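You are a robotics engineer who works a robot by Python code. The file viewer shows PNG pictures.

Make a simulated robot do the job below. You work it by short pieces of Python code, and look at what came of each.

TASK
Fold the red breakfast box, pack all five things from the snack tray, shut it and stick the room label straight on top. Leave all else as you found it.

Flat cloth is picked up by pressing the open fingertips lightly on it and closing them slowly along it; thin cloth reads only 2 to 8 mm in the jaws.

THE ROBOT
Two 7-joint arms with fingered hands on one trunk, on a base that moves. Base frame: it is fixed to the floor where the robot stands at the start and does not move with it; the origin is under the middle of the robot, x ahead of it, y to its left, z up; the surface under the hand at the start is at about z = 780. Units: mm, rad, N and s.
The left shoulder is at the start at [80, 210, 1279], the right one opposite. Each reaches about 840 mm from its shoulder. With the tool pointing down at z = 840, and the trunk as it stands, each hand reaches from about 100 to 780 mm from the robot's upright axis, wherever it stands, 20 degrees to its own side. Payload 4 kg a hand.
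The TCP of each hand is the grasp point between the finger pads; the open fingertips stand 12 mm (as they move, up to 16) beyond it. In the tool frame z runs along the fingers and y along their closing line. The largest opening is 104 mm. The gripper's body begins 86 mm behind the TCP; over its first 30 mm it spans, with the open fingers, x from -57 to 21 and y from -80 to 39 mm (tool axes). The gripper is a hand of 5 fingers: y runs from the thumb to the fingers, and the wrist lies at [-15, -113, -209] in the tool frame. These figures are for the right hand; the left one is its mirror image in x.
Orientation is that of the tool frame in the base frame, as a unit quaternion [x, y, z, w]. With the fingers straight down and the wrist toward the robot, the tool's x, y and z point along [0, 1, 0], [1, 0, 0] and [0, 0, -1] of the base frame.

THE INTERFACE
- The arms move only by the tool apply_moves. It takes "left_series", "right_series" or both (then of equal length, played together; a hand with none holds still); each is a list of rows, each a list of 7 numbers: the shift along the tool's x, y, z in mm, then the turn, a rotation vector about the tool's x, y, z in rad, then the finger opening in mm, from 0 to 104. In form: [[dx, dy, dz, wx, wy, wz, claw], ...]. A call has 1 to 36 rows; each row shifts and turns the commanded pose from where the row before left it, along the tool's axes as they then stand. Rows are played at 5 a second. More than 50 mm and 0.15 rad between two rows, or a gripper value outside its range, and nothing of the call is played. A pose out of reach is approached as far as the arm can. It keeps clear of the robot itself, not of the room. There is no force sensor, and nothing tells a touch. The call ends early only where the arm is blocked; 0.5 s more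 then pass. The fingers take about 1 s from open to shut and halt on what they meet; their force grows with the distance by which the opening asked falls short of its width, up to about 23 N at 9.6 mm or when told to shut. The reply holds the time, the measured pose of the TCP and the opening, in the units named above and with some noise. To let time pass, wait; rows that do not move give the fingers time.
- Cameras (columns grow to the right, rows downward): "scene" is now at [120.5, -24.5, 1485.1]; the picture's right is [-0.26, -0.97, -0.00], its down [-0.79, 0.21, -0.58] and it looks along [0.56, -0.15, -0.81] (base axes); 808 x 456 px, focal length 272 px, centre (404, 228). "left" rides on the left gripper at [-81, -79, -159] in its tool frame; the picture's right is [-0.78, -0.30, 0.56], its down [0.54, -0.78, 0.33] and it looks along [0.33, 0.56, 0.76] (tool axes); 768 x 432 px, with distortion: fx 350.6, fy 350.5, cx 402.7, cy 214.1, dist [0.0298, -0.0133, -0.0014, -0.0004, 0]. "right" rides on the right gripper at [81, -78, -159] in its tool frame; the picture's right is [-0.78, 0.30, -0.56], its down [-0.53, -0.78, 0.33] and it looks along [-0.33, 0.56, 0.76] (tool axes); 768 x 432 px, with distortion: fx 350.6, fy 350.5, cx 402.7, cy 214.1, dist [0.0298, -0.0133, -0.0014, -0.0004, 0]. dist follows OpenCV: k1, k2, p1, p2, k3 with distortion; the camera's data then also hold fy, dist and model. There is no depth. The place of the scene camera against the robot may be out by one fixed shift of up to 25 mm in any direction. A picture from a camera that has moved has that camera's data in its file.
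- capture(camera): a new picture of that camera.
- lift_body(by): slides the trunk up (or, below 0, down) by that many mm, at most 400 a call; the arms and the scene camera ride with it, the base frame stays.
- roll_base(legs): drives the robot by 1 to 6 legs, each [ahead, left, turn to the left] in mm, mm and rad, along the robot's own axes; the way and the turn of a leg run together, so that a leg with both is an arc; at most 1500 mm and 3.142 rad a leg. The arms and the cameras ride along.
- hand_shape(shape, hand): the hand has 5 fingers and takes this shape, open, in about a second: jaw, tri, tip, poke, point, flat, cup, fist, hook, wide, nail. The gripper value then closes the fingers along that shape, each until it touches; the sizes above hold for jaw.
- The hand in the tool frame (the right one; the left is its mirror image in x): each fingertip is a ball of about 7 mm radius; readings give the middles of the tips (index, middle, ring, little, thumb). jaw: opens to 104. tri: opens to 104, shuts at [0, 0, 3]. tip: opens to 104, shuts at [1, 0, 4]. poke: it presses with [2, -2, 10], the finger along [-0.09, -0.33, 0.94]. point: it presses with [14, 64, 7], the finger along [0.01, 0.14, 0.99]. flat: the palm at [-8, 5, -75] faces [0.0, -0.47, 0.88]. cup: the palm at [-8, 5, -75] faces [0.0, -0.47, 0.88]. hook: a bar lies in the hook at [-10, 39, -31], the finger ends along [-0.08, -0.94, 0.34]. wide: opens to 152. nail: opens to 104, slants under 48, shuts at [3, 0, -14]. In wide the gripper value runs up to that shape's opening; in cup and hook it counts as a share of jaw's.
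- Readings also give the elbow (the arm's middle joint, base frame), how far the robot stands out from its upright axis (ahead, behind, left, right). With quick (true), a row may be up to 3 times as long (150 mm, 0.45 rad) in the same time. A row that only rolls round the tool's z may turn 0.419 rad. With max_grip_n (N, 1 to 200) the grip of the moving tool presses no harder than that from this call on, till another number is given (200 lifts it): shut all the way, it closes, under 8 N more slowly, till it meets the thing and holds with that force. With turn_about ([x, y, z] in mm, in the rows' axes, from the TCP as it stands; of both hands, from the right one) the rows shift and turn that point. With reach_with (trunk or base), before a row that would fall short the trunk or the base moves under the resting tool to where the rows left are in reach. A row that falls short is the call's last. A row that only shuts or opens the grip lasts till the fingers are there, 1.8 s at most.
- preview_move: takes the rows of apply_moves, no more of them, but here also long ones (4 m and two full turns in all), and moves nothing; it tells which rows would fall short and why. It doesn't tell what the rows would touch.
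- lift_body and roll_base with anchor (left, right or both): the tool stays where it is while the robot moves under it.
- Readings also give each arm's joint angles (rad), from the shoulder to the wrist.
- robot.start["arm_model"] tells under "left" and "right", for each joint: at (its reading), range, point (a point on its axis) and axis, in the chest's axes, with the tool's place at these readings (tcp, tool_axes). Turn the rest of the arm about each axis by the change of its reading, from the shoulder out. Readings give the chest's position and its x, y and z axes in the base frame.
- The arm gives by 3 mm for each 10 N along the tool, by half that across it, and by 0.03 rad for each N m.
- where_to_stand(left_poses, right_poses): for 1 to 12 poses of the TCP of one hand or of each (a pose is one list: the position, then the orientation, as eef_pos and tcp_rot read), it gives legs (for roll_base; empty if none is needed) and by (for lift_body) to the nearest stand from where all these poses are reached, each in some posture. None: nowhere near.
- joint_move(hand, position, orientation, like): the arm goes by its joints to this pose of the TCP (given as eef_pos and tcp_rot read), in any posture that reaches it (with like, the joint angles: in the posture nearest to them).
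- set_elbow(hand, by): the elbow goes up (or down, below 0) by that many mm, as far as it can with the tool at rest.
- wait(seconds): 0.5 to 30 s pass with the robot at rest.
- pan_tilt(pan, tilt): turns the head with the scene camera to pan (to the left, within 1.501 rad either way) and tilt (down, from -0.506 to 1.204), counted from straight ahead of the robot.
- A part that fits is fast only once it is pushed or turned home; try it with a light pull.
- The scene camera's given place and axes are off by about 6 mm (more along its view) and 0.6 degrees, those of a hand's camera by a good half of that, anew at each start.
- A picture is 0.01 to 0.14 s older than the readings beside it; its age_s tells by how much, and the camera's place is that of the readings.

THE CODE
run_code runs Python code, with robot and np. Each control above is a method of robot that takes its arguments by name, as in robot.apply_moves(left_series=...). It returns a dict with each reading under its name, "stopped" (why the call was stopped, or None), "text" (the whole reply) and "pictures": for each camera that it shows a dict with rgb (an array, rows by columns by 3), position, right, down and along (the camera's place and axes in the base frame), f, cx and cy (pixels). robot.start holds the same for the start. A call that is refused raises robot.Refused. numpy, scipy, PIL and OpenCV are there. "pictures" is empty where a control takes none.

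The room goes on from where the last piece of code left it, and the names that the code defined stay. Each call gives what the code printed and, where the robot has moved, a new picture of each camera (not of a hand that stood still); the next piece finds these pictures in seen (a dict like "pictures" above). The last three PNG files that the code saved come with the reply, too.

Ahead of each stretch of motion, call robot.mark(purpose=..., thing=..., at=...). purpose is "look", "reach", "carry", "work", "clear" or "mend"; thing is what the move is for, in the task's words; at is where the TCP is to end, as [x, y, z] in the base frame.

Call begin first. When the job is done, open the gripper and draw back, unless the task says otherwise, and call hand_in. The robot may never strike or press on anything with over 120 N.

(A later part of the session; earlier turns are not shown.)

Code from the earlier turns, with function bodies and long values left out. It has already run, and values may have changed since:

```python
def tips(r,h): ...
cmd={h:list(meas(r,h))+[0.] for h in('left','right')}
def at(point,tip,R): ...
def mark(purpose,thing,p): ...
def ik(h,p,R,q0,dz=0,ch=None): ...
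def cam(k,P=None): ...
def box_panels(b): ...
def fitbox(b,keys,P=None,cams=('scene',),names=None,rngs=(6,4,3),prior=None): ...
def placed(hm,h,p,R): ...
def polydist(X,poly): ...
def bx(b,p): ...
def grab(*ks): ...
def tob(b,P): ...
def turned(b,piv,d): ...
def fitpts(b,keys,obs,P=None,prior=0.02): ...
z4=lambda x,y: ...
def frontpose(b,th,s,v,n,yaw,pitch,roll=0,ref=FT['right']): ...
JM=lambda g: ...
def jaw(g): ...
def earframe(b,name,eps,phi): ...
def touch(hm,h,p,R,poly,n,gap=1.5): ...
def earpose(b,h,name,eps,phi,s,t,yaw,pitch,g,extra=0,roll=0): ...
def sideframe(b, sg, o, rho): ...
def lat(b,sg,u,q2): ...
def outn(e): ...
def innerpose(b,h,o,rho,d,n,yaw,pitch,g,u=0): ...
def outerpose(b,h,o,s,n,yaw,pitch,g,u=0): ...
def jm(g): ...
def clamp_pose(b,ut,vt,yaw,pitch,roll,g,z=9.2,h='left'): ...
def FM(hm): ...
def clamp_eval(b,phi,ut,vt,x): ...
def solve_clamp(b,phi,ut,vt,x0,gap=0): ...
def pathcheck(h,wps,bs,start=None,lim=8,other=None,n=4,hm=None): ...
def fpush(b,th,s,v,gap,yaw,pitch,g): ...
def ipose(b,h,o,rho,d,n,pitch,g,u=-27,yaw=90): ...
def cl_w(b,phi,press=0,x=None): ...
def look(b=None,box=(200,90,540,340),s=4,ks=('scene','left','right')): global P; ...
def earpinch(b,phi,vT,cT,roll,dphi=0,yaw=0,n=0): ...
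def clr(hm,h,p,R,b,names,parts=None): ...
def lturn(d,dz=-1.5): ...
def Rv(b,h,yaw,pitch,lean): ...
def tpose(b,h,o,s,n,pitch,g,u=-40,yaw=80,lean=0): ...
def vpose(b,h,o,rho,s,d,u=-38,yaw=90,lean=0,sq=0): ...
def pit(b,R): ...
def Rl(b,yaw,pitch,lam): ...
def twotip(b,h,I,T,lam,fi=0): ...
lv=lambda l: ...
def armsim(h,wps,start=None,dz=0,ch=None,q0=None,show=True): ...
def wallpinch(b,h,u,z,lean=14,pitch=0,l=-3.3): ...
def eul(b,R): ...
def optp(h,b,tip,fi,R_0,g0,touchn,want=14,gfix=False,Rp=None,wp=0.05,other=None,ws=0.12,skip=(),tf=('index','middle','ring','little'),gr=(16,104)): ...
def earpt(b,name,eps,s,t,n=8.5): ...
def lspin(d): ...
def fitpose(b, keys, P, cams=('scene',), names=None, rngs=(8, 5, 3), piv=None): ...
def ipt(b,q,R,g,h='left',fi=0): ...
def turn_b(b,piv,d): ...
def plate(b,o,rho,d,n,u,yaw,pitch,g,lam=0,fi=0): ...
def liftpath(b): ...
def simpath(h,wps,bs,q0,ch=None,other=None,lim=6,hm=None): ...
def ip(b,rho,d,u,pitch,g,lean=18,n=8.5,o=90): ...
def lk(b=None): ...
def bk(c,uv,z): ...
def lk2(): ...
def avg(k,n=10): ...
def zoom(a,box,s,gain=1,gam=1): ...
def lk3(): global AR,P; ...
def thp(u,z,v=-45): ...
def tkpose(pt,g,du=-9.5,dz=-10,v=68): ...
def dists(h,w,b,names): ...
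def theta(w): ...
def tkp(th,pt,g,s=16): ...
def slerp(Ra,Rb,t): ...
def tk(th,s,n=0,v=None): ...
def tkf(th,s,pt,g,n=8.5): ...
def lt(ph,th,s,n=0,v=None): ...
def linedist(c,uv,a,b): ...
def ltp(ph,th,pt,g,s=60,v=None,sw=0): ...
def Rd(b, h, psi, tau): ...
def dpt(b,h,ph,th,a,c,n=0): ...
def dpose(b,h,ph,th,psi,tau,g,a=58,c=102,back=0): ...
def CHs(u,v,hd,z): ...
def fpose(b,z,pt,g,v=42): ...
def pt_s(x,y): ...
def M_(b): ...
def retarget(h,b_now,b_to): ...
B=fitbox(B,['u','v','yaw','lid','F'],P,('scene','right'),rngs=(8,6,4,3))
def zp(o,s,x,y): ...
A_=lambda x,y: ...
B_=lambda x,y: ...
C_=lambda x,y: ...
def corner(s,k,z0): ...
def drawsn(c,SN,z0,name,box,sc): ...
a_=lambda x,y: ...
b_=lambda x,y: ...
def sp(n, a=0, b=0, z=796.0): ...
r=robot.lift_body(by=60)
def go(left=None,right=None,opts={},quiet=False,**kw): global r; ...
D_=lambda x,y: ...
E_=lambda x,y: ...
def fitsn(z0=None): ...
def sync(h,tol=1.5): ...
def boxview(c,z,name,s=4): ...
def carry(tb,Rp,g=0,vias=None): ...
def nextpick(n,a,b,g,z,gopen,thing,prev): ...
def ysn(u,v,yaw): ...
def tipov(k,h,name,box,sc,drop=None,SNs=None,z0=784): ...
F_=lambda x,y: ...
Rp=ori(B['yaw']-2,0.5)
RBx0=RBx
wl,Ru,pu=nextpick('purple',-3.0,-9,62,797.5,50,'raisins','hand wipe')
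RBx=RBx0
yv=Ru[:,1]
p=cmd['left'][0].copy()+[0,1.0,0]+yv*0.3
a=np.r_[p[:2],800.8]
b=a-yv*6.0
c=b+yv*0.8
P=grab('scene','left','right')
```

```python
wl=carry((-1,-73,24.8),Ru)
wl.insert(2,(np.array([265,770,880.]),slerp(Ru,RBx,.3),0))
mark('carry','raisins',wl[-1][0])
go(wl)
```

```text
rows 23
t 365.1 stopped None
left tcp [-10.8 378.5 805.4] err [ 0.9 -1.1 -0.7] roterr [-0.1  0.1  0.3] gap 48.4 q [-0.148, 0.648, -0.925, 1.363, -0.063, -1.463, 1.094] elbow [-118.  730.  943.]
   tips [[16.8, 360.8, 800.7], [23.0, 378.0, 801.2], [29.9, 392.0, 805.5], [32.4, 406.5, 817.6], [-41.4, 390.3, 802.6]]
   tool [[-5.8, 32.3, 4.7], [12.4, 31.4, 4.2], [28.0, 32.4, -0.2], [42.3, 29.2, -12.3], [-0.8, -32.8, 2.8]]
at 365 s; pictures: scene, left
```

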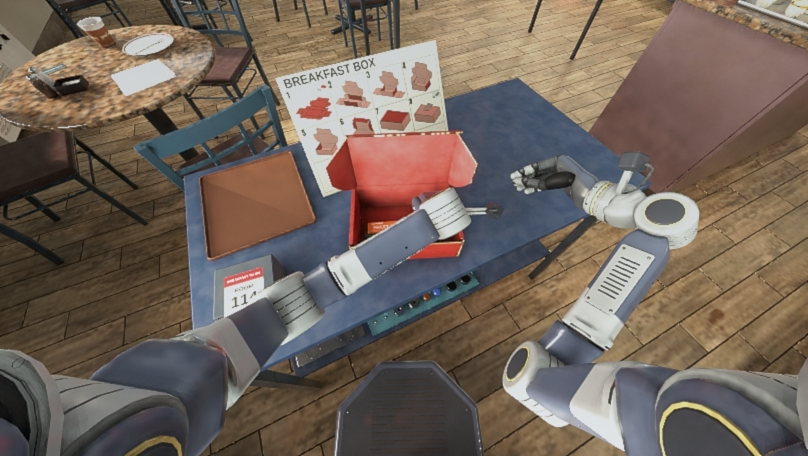

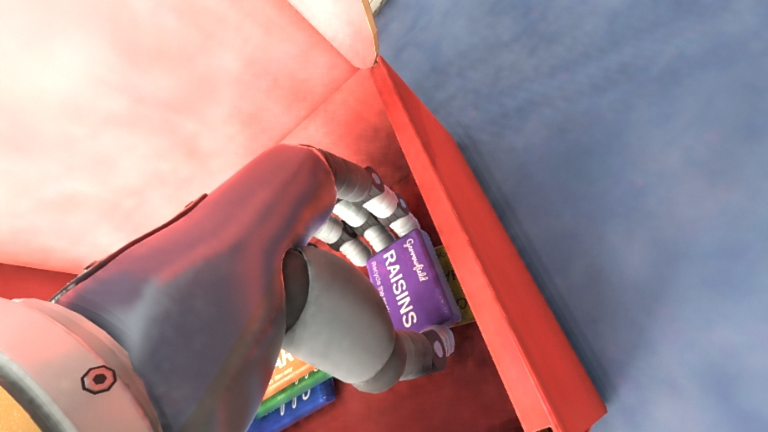

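```python
b0=dict(B,lid=0,B=90,DL=90,DR=90,tuck=90)
PP=box_panels(b0)
print('DL (c,a)',[(round(z-81.9),round(82-u)) for u,v,z in tob(b0,PP['DL'])], tob(b0,PP['DL'])[0].round(1))
print('tuck (s,v)',[(round(82-u),round(v)) for u,v,z in tob(b0,PP['tuck'])])
print('Li',tob(b0,PP['Li']).round(1).tolist());print('L',tob(b0,PP['L']).round(1).tolist())
def fpush(b,h,ph,th,psi,tau,a=48,c=102,off=0):
    R=Rd(b,h,psi,tau);sg=1 if h=='left' else -1
    return at(dpt(b,h,ph,th,a,c,1.2+7.5+off),(-4*sg,2,4),R),R,0
for h,th0 in(('left',53),('right',63)):
    q=np.array(r[h+'_joint angles'])
    for ph,th,psi in((-2,th0,-95),(-2,75,-90),(-2,94,-85),(25,94,-85),(50,94,-85)):
        w=fpush(B,h,ph,th,psi,28);b=dict(B,lid=ph,DL=th,DR=th)
        q,e,J=ik(h,w[0],w[1],q)
        print(h,ph,th,tob(B,w[0]).round(),dists(h,w,b,['D'+h[0].upper(),h[0].upper(),'tuck']),'ik',round(e,1),q.round(2),'elbow',J[3].round(),'wrist',J[5].round())
```

```text
DL (c,a) [(1, 1), (6, 21), (26, 46), (49, 63), (67, 72), (126, 72), (151, 1)] [ 81.4 114.3  82.9]
tuck (s,v) [(1, -110), (57, -110), (70, -104), (75, -91), (75, 91), (70, 104), (57, 110), (1, 110)]
Li [[79.9, 119.8, 83.4], [76.8, 119.8, 3.5], [57.6, 119.8, 3.5], [56.6, 119.8, 0.5], [28.3, 119.8, 0.5], [27.3, 119.8, 3.5], [-27.3, 119.8, 3.5], [-28.3, 119.8, 0.5], [-56.6, 119.8, 0.5], [-57.6, 119.8, 3.5], [-76.8, 119.8, 3.5], [-79.9, 119.8, 83.4]]
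L [[83.4, 124.9, 0.0], [83.4, 124.9, 83.4], [-83.4, 124.9, 83.4], [-83.4, 124.9, 0.0]]
left -2 53 [ 51. 156. 183.] {'DL': ('thumb5', np.float64(-3.4)), 'L': ('ring10', np.float64(79.1)), 'tuck': ('index7', np.float64(60.3))} ik 0.0 [ 0.51  0.47 -0.16  1.51  1.17 -1.45  0.19] elbow [-152.  822.  912.] wrist [ 114.  793. 1050.]
left -2 75 [ 39. 141. 184.] {'DL': ('thumb5', np.float64(-0.1)), 'L': ('ring10', np.float64(73.4)), 'tuck': ('index4', np.float64(53.3))} ik 0.0 [ 0.49  0.37 -0.16  1.65  1.09 -1.37  0.28] elbow [-181.  818.  902.] wrist [  78.  782. 1050.]
left -2 94 [ 35. 125. 184.] {'DL': ('index10', np.float64(-0.2)), 'L': ('little10', np.float64(67.5)), 'tuck': ('index4', np.float64(45.9))} ik 0.0 [ 0.45  0.29 -0.18  1.76  1.   -1.28  0.38] elbow [-204.  815.  895.] wrist [  48.  765. 1050.]
left 25 94 [ -8. 125. 152.] {'DL': ('index10', np.float64(-0.3)), 'L': ('ring10', np.float64(38.7)), 'tuck': ('index6', np.float64(56.4))} ik 0.0 [ 0.49  0.11 -0.16  1.85  1.02 -1.28  0.26] elbow [-259.  814.  888.] wrist [  10.  782. 1018.]
left 50 94 [-30. 125. 109.] {'DL': ('index10', np.float64(-0.2)), 'L': ('ring10', np.float64(5.2)), 'tuck': ('thenar3', np.float64(50.5))} ik 0.0 [ 0.5  -0.02 -0.14  1.82  1.06 -1.24  0.09] elbow [-298.  812.  889.] wrist [-11. 790. 975.]
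right -2 63 [  45. -149.  184.] {'DR': ('thumb5', np.float64(-1.5)), 'R': ('ring10', np.float64(76.4)), 'tuck': ('index6', np.float64(56.3))} ik 0.0 [ 0.06  0.56  0.42  1.42  0.96 -1.65  0.05] elbow [-321.  368.  925.] wrist [-165.  143. 1050.]
right -2 75 [  39. -141.  184.] {'DR': ('thumb5', np.float64(-0.1)), 'R': ('ring10', np.float64(73.4)), 'tuck': ('index4', np.float64(53.3))} ik 0.0 [ 0.01  0.48  0.43  1.55  0.94 -1.57  0.13] elbow [-338.  385.  914.] wrist [-179.  169. 1050.]
right -2 94 [  35. -125.  184.] {'DR': ('index10', np.float64(-0.2)), 'R': ('little10', np.float64(67.5)), 'tuck': ('index4', np.float64(45.9))} ik 0.0 [-0.05  0.39  0.43  1.66  0.91 -1.46  0.23] elbow [-358.  402.  904.] wrist [-189.  201. 1050.]
right 25 94 [  -8. -125.  152.] {'DR': ('index10', np.float64(-0.3)), 'R': ('ring10', np.float64(38.7)), 'tuck': ('index6', np.float64(56.4))} ik 0.0 [-0.06  0.21  0.44  1.76  0.99 -1.41  0.17] elbow [-407.  423.  891.] wrist [-228.  218. 1019.]
right 50 94 [ -30. -125.  109.] {'DR': ('index10', np.float64(-0.2)), 'R': ('ring10', np.float64(5.2)), 'tuck': ('thenar3', np.float64(50.5))} ik 0.0 [-0.07  0.07  0.45  1.73  1.07 -1.33  0.05] elbow [-443.  438.  888.] wrist [-248.  226.  975.]
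at 365 s; pictures: none, as the robot has not moved
```

```python
CARDQ=np.array([(215,185,780),(215,607,780),(310,607,1051),(310,185,1051.)])
DISPQ=np.array([(50,751,856),(58,859,856),(-83,872,856),(-90,765,856.)])
def env(h,w,hm=None):
    S_=placed(hm or jm(w[2]),h,w[0],w[1]);return [round(float((polydist(S_[:,:3],Q)-S_[:,3]).min())) for Q in (CARDQ,DISPQ)]
def fpush(b,h,ph,th,psi,tau=28,a=48,c=107,off=0):
    R=Rd(b,h,psi,tau);sg=1 if h=='left' else -1
    return at(dpt(b,h,ph,th,a,c,1.2+7.5+off),(-4*sg,2,4),R),R,0
p=cmd['left'][0].copy();tb=tob(B,p)
preL=fpush(B,'left',-2,53,-97,off=20);preR=fpush(B,'right',-2,63,-95,off=20)
wl=[(p+[0,0,22],RBx,60,20),(bx(B,(tb[0]-4,tb[1],90)),RBx,60,35),(bx(B,(-34,-25,118)),RBx,50),(bx(B,(-72,110,130)),slerp(RBx,preL[1],.15),20),(bx(B,(-45,195,160)),slerp(RBx,preL[1],.55),0),(bx(B,(22,205,182)),slerp(RBx,preL[1],.9),0),preL+(25,)]
pathcheck('left',wl,[B]*7,lim=16)
print([env('left',w) for w in wl]);print(tob(B,preL[0]),tob(B,preR[0]))
pathcheck('right',[preR],[B],lim=16)
```

```text
0 [-12. 380. 828.] 60 [] ik 0.0 [-0.15  0.68 -0.91  1.4  -0.04 -1.51  1.07]
1 [-15. 381. 871.] 60 [] ik 0.0 [-0.16  0.74 -0.88  1.47  0.   -1.64  1.04]
2 [-24. 437. 899.] 50 [] ik 0.0 [-0.03  0.66 -0.9   1.73 -0.02 -1.78  0.96]
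3 [ -6. 576. 911.] 20 [] ik 0.0 [ 0.41  0.24 -0.71  2.17  0.07 -1.7   0.44]
4 [ 52. 644. 941.] 0 [] ik 0.0 [ 0.73  0.31 -0.33  1.99  0.81 -1.7   0.16]
5 [117. 627. 963.] 0 [] ik 0.0 [ 0.67  0.49 -0.2   1.56  1.16 -1.6   0.14]
6 [142. 580. 969.] 0 [] ik 0.0 [ 0.56  0.56 -0.2   1.41  1.22 -1.47  0.15]
[[175, 317], [193, 335], [211, 288], [201, 150], [162, 100], [98, 145], [66, 158]]
[ 63.35884492 171.72105265 187.91598199] [  54.49267138 -167.22683389  188.21878303]
0 [  3. 271. 970.] 0 [] ik 0.0 [ 0.11  0.62  0.42  1.36  0.95 -1.67  0.03]
at 365 s; pictures: none, as the robot has not moved
```

```python
mark('clear','raisins',bx(B,(-34,-25,118)))
go([(p,RBx,60)],quiet=True)
mark('reach','side flaps of the box lid',preL[0])
go(wl,[(cmd['right'][0],cmd['right'][1],0,40,9),preR+(14,)],opts=dict(max_grip_n=200))
look(B,box=(280,100,540,300),s=5)
```

```text
rows 16
t 370.0 stopped None
left tcp [144.2 578.7 966. ] err [ 1.8 -1.5 -3.2] roterr [0.2 0.3 0.2] gap 0.2 q [0.67, 0.569, -0.365, 1.415, 1.286, -1.414, 0.176] elbow [-131.  851.  927.]
   tips [[140.5, 573.3, 972.8], [147.3, 578.2, 955.1], [154.2, 588.8, 942.0], [164.3, 602.5, 934.8], [146.2, 577.6, 966.1]]
   tool [[-9.1, -0.6, 2.6], [10.1, 3.0, 4.2], [27.6, 3.8, -0.8], [41.9, 5.9, -12.4], [-0.1, 2.3, -0.1]]
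right tcp [  3.3 272.5 969.8] err [0.4 1.3 0.3] roterr [ 0.2 -0.1  0.1] gap 0.1 q [0.106, 0.606, 0.422, 1.377, 0.953, -1.679, 0.033] elbow [-311.  359.  932.]
   tips [[8.5, 277.9, 974.6], [4.4, 269.8, 958.8], [3.0, 258.9, 945.7], [-0.3, 241.4, 936.8], [3.0, 273.5, 968.0]]
   tool [[7.4, 3.3, 3.7], [-10.8, 1.8, 3.1], [-27.4, 3.8, -0.3], [-43.5, 6.0, -11.8], [-1.2, -0.6, 1.6]]
at 370 s; pictures: scene, right, left, s.png, l.png, r.png
```

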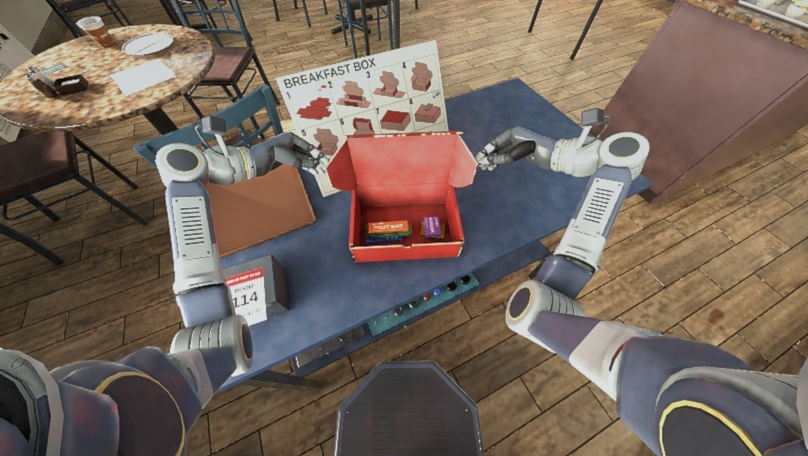

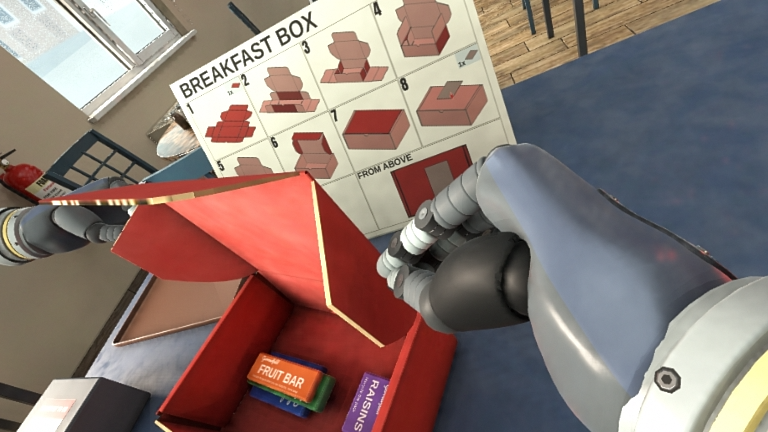

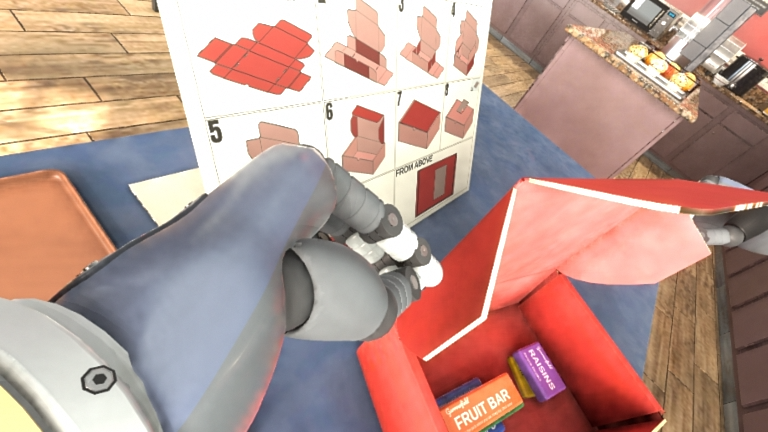

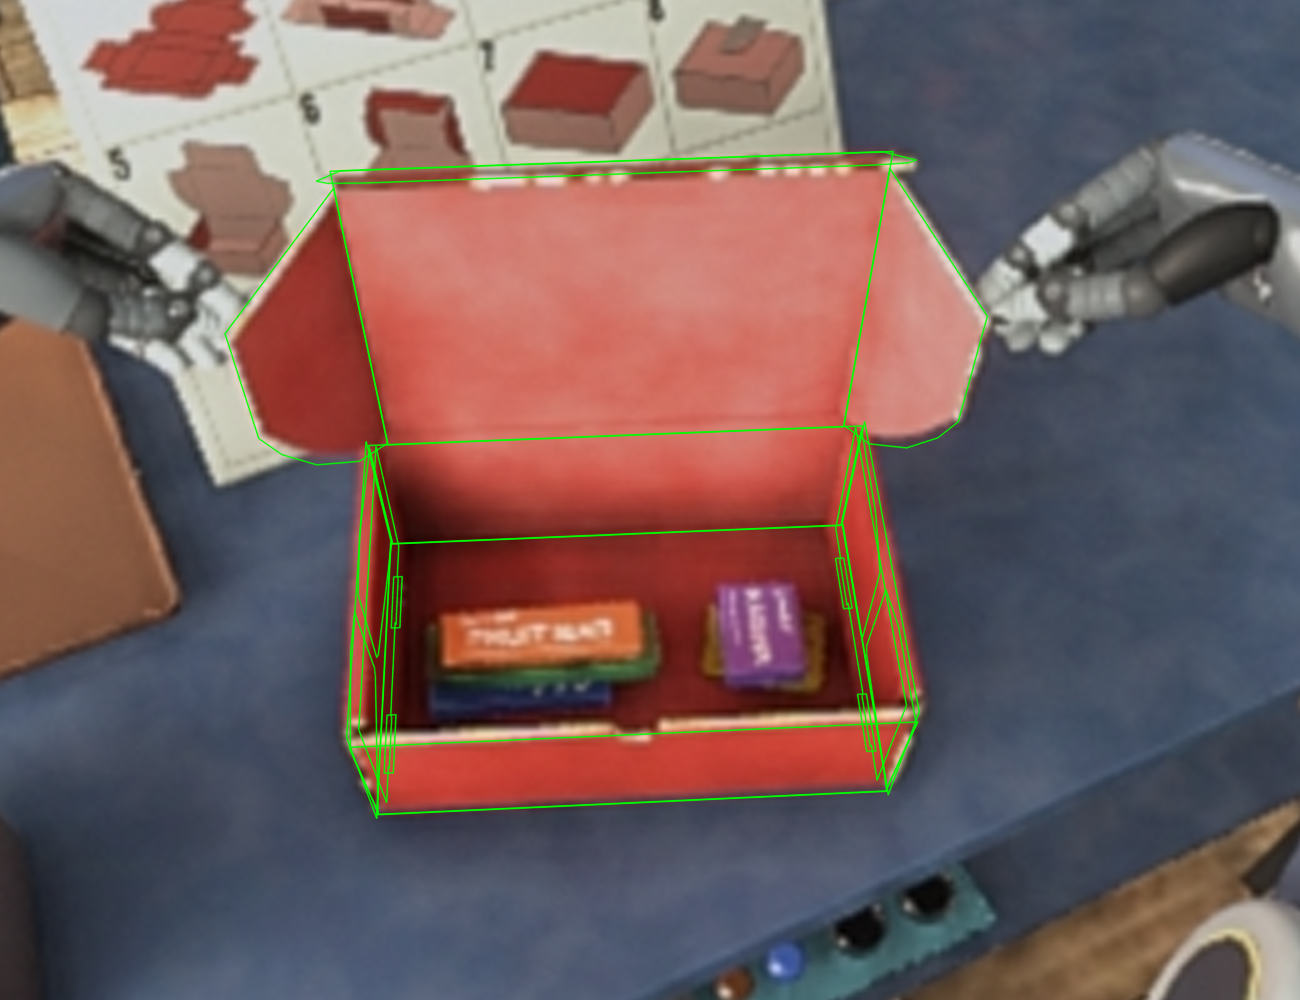

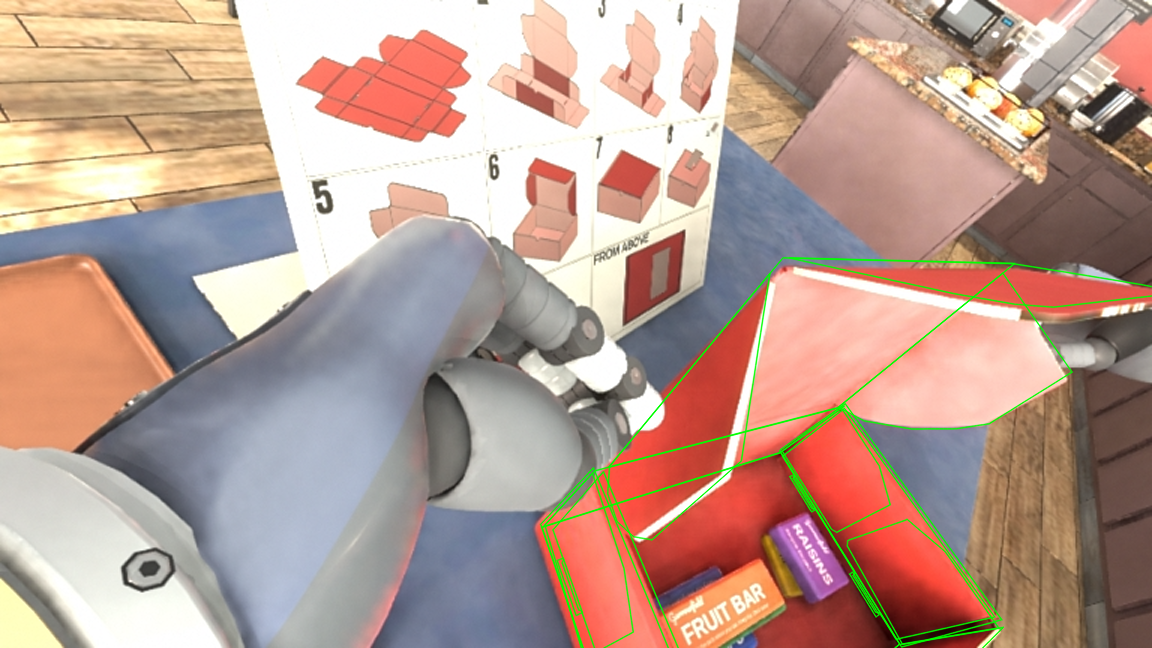

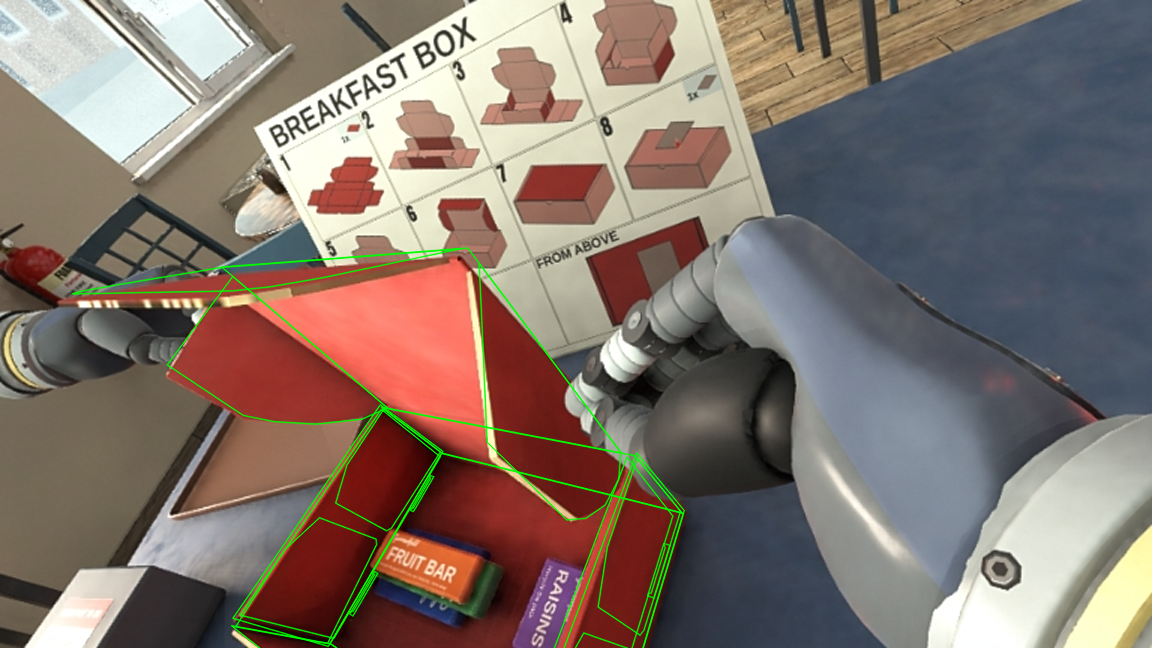

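```python
B.update(lid=-1.5)
mark('work','side flaps of the box lid',fpush(B,'left',0,95,-85)[0])
wl=[fpush(B,'left',-1.5,53,-96,off=1)+(15,),fpush(B,'left',-1,66,-93)+(10,1.2),fpush(B,'left',-.5,80,-89)+(10,1.2),fpush(B,'left',0,95,-85)+(10,1.5)]
wr=[fpush(B,'right',-1.5,58,-95,off=4)+(15,),fpush(B,'right',-1,67,-93)+(10,1.2),fpush(B,'right',-.5,80,-89)+(10,1.2),fpush(B,'right',0,95,-85)+(10,1.5)]
go(wl,wr)
B.update(lid=0,DL=94,DR=94)
look(B,box=(280,100,540,300),s=5)
```

```text
rows 6
t 372.2 stopped None
left tcp [ 97.6 548.1 968.6] err [ 3.4 -0.7  0.1] roterr [ 0.3  0.4 -0. ] gap 0.2 q [0.639, 0.3, -0.401, 1.784, 1.026, -1.255, 0.426] elbow [-202.  829.  897.]
   tips [[93.3, 544.1, 976.4], [98.9, 549.6, 958.5], [105.2, 560.1, 944.6], [112.3, 575.6, 937.5], [105.9, 548.1, 970.7]]
   tool [[-9.3, -2.9, 0.9], [9.7, 0.9, 3.2], [27.6, 3.8, -0.8], [41.9, 5.9, -12.4], [-0.7, 8.0, -3.2]]
right tcp [ -3.1 320.  966.9] err [-1.1 -0.2 -1.6] roterr [-0.1  0.2  0.2] gap 0.1 q [-0.056, 0.379, 0.428, 1.693, 0.906, -1.473, 0.244] elbow [-359.  406.  902.]
   tips [[2.9, 324.5, 971.7], [-2.7, 317.1, 955.9], [-6.0, 306.6, 942.9], [-12.3, 289.9, 934.1], [-3.3, 321.1, 965.1]]
   tool [[7.4, 3.3, 3.7], [-10.8, 1.8, 3.1], [-27.4, 3.8, -0.3], [-43.5, 6.0, -11.8], [-1.2, -0.6, 1.6]]
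at 372 s; pictures: scene, right, left, s.png, l.png, r.png
```

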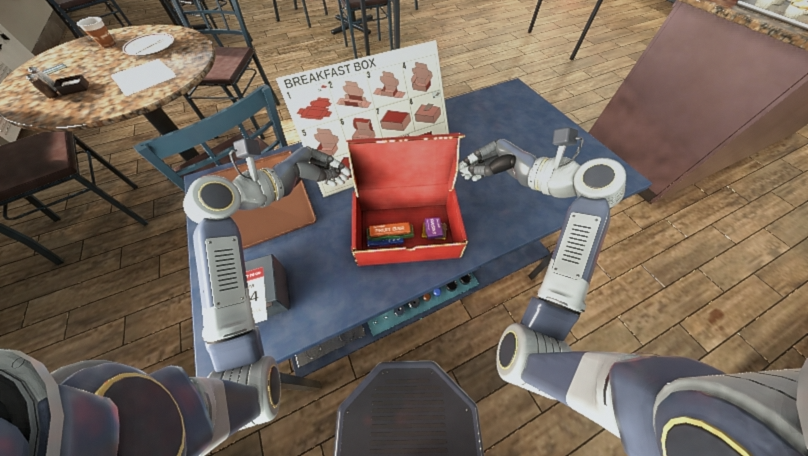

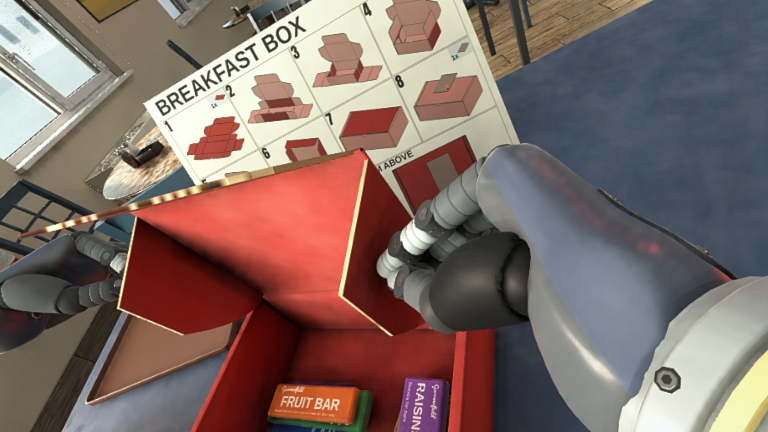

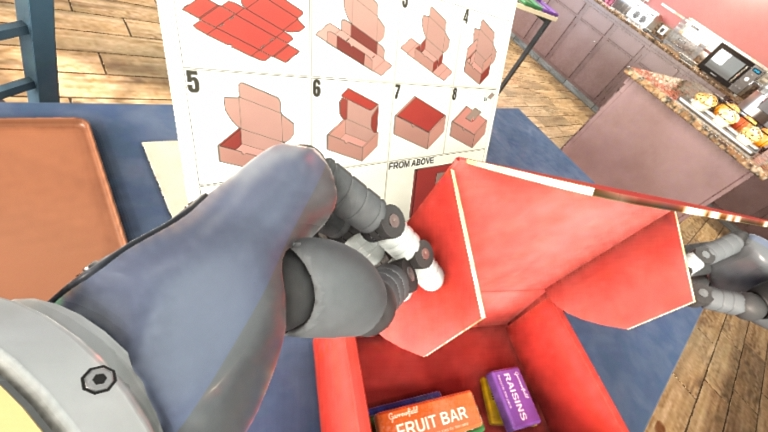

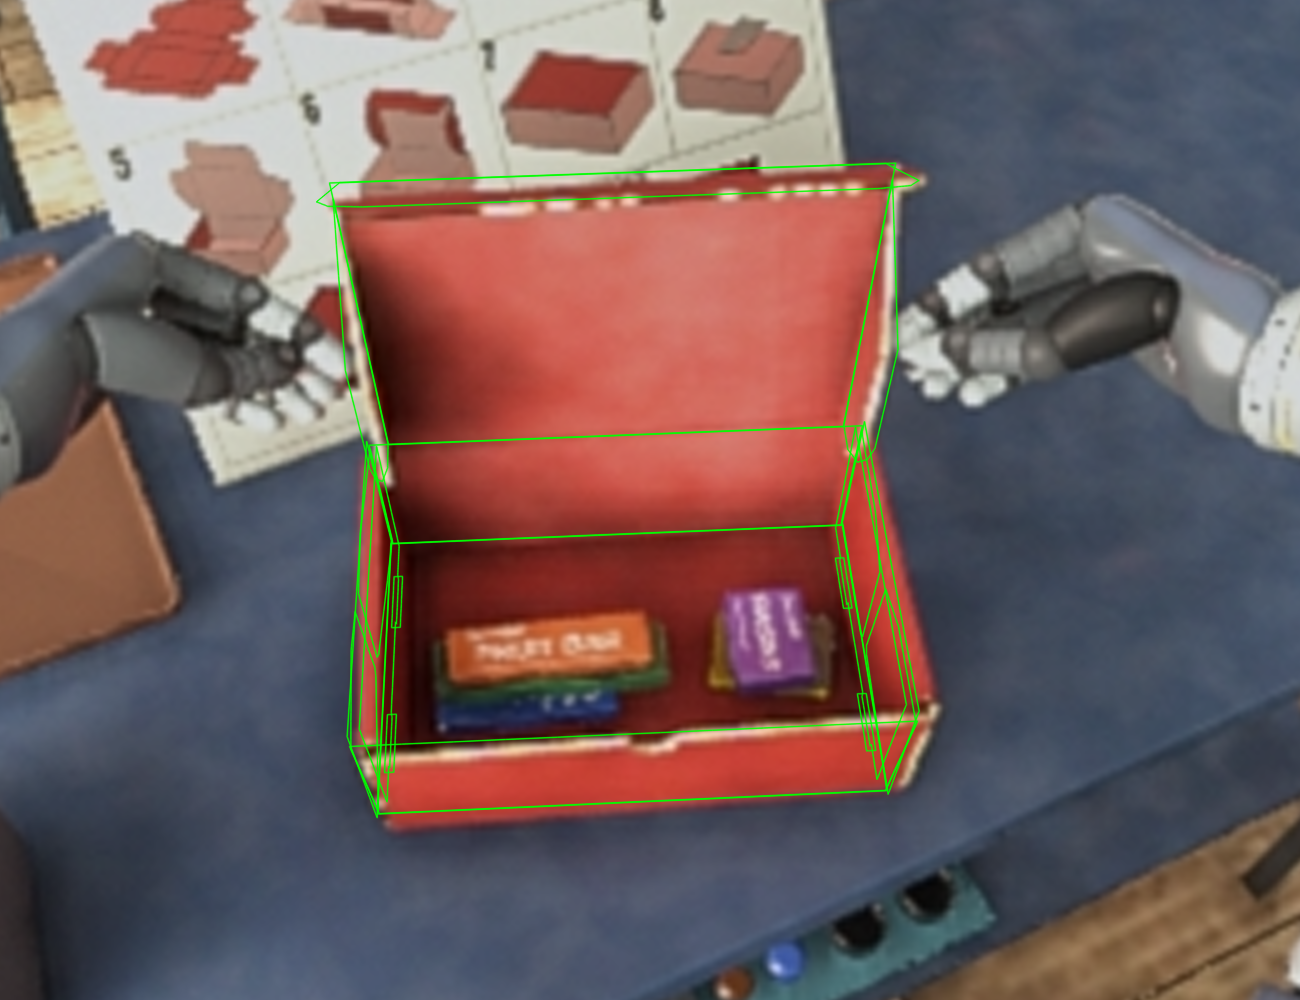

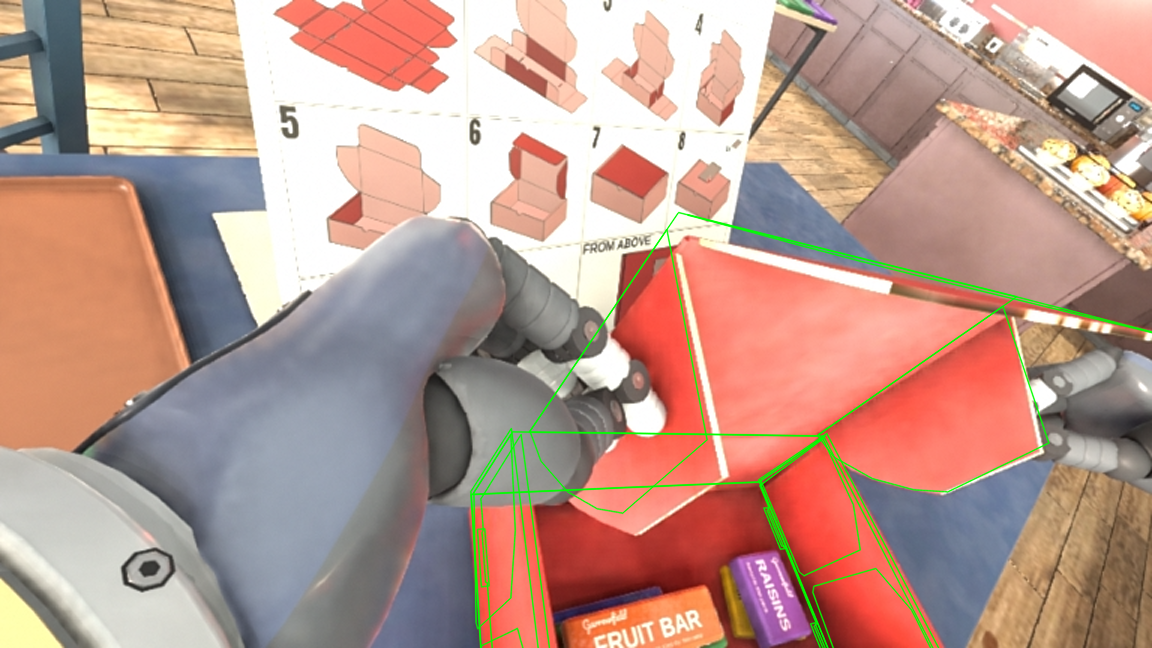

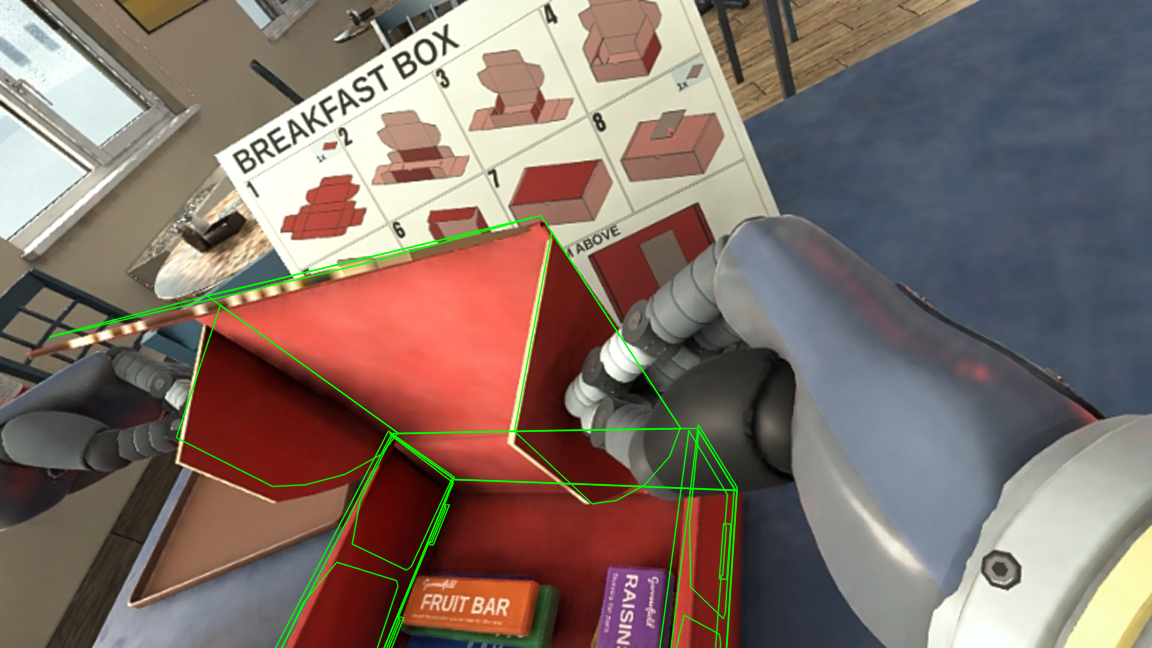

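```python
PPn=box_panels(B)
obs=[('left','DL',5,(726/1.5,477/1.5)),('left','DL',4,(637/1.5,533/1.5)),('left','DL',6,(678/1.5,254/1.5)),('left','DR',5,(1041/1.5,455/1.5)),('left','DR',4,(943/1.5,493/1.5)),('left','DR',6,(1013/1.5,318/1.5)),
('right','DR',5,(512/1.5,442/1.5)),('right','DR',4,(587/1.5,502/1.5)),('right','DR',6,(549/1.5,233/1.5)),('right','DL',5,(178/1.5,461/1.5)),('right','DL',4,(276/1.5,501/1.5)),('right','DL',6,(204/1.5,325/1.5))]
print(tob(B,PPn['DR']).round().tolist(),tob(B,PPn['F']).round().tolist())
```

```text
[[82.0, -114.0, 83.0], [62.0, -113.0, 88.0], [37.0, -111.0, 109.0], [20.0, -110.0, 131.0], [11.0, -109.0, 149.0], [12.0, -109.0, 209.0], [83.0, -114.0, 233.0]] [[-81.0, 124.0, 0.0], [-87.0, 124.0, 82.0], [-87.0, -124.0, 82.0], [-81.0, -124.0, 0.0]]
at 372 s; pictures: none, as the robot has not moved
```

```python
sz=lambda x,y:(280+(x+.5)/5-.5,100+(y+.5)/5-.5)
obs+=[('scene','F',0,sz(385,828)),('scene','F',3,sz(903,792)),('scene','F',1,sz(362,760)),('scene','F',2,sz(938,712)),('right','Li',0,(390/1.5,440/1.5)),('left','Ri',0,(820/1.5,437/1.5))]
B1=fitpts(B,['u','v','yaw','lid','DL','DR'],obs,P)
B2=fitbox(B1,['u','v','yaw','lid','DL','DR','tuck'],P,('scene','left','right'),rngs=(3,2))
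for h in ('left','right'): print(h,tob(B2,tips(r,h)).round(1).tolist())
look(B2,box=(280,100,540,300),s=5)
```

```text
{'u': 40.5, 'v': 436.4, 'yaw': -15.9, 'lid': 12.5, 'DL': 100.4, 'DR': 98.7} [ -8.5  13.   -9.8  -6.2  -6.9  14.6 -31.4 -12.3 -33.1 -20.  -19.6 -12.1
  18.9 -11.9  14.5 -26.   -2.4  -1.9  17.1   8.5  19.4  -3.4  -6.1   8.9
   3.5  -7.2  -2.4 -15.    3.1  -7.5  -2.7 -14.2  -0.8 -11.4  69.5 116.9]
{'u': 39.1, 'v': 435.6, 'yaw': -17.1, 'lid': 11.5, 'DL': 100.3, 'DR': 96.3, 'tuck': 61.7} [(194, np.float64(1.11)), (86, np.float64(1.74)), (106, np.float64(2.06))]
left [[19.9, 119.6, 195.1], [23.6, 126.5, 177.2], [26.5, 138.4, 163.3], [28.8, 155.4, 156.2], [30.8, 127.1, 189.4]]
right [[-1.9, -116.8, 190.4], [-5.1, -125.5, 174.6], [-5.1, -136.5, 161.6], [-6.2, -154.4, 152.8], [-6.8, -121.9, 183.8]]
at 372 s; pictures: s.png, l.png, r.png
```

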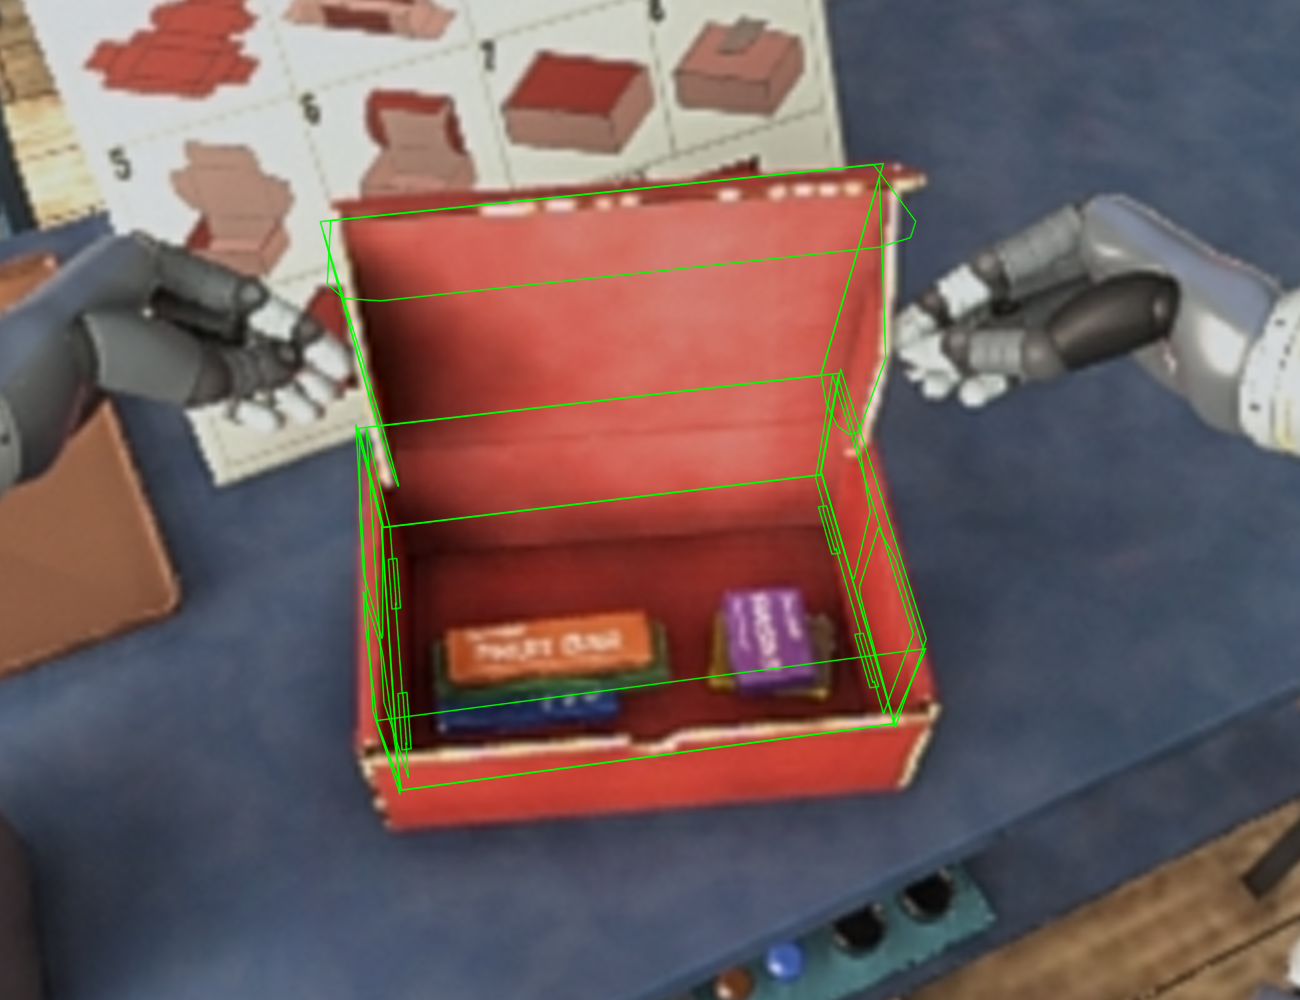

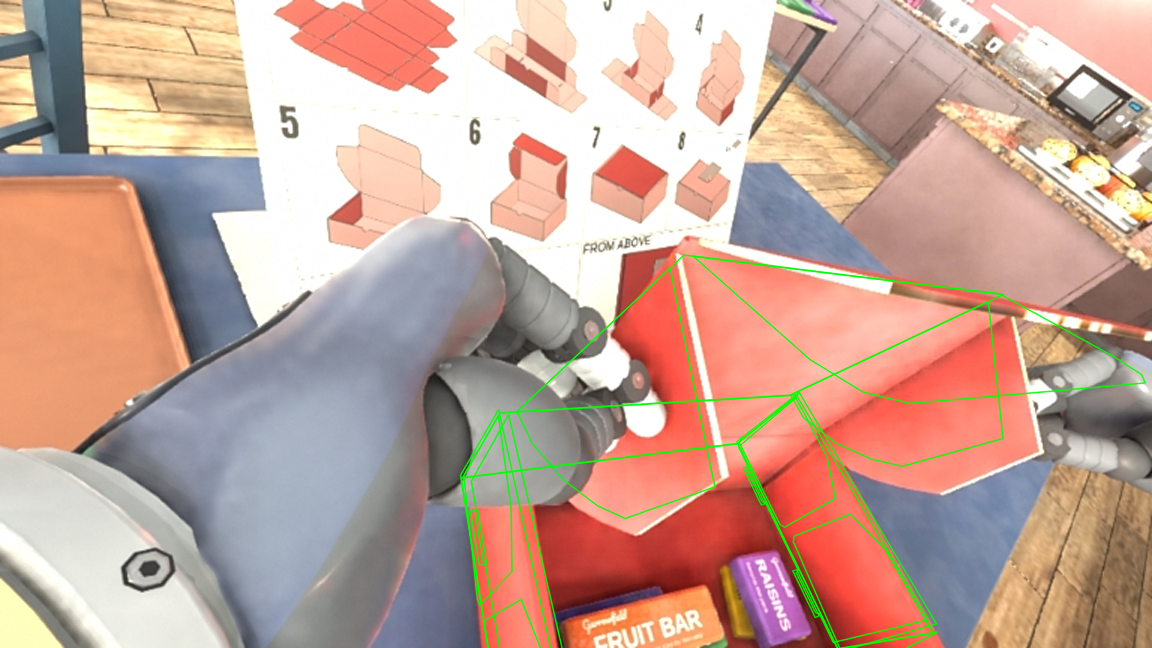

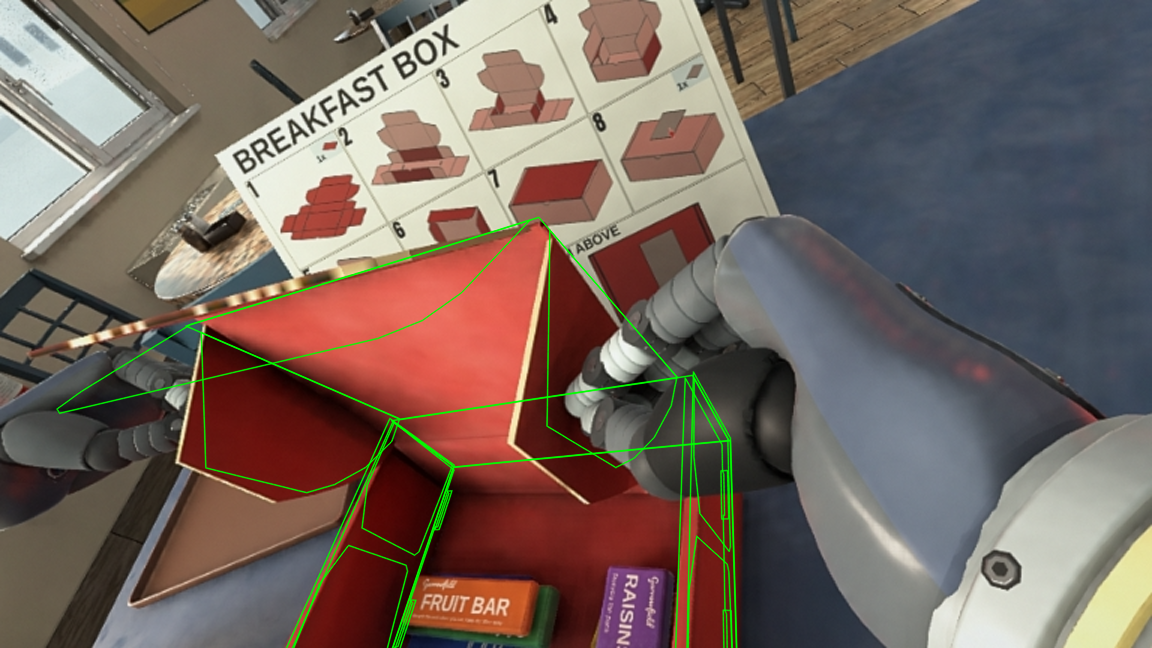

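```python
B1=fitpts(B,['u','v','yaw','lid','DL','DR'],obs[:-1],P)
B2=fitbox(B1,['u','v','yaw','lid','DL','DR','tuck'],P,('scene','left','right'),rngs=(3,2))
for h in ('left','right'): print(h,tob(B2,tips(r,h)).round(1).tolist())
look(B2,box=(280,100,540,300),s=5,ks=('scene','left'))
```

```text
{'u': 15.5, 'v': 443.1, 'yaw': -20.8, 'lid': 3.1, 'DL': 96.3, 'DR': 99.2} [ 1.1 -0.4 -0.2  0.9  1.1  0.3  0.6 -2.5 -3.3  0.4 -2.8 -3.7 -0.9  1.5
  2.   2.5  0.9  4.1 -2.  -0.7  0.4  0.2  1.4 -2.3  1.5 -1.3 -1.1 -2.
  0.6 -1.  -1.3  0.  -1.1  0.1]
{'u': 11.0, 'v': 443.5, 'yaw': -20.5, 'lid': 2.1, 'DL': 101.3, 'DR': 105.4, 'tuck': 55.6} [(378, np.float64(0.96)), (126, np.float64(1.8)), (160, np.float64(1.62))]
left [[41.8, 123.0, 195.1], [45.2, 130.1, 177.2], [47.4, 142.2, 163.3], [48.6, 159.2, 156.2], [52.3, 131.2, 189.4]]
right [[34.1, -114.3, 190.4], [31.5, -123.2, 174.6], [32.1, -134.2, 161.6], [32.0, -152.0, 152.8], [29.5, -119.7, 183.8]]
at 372 s; pictures: s.png, l.png
```

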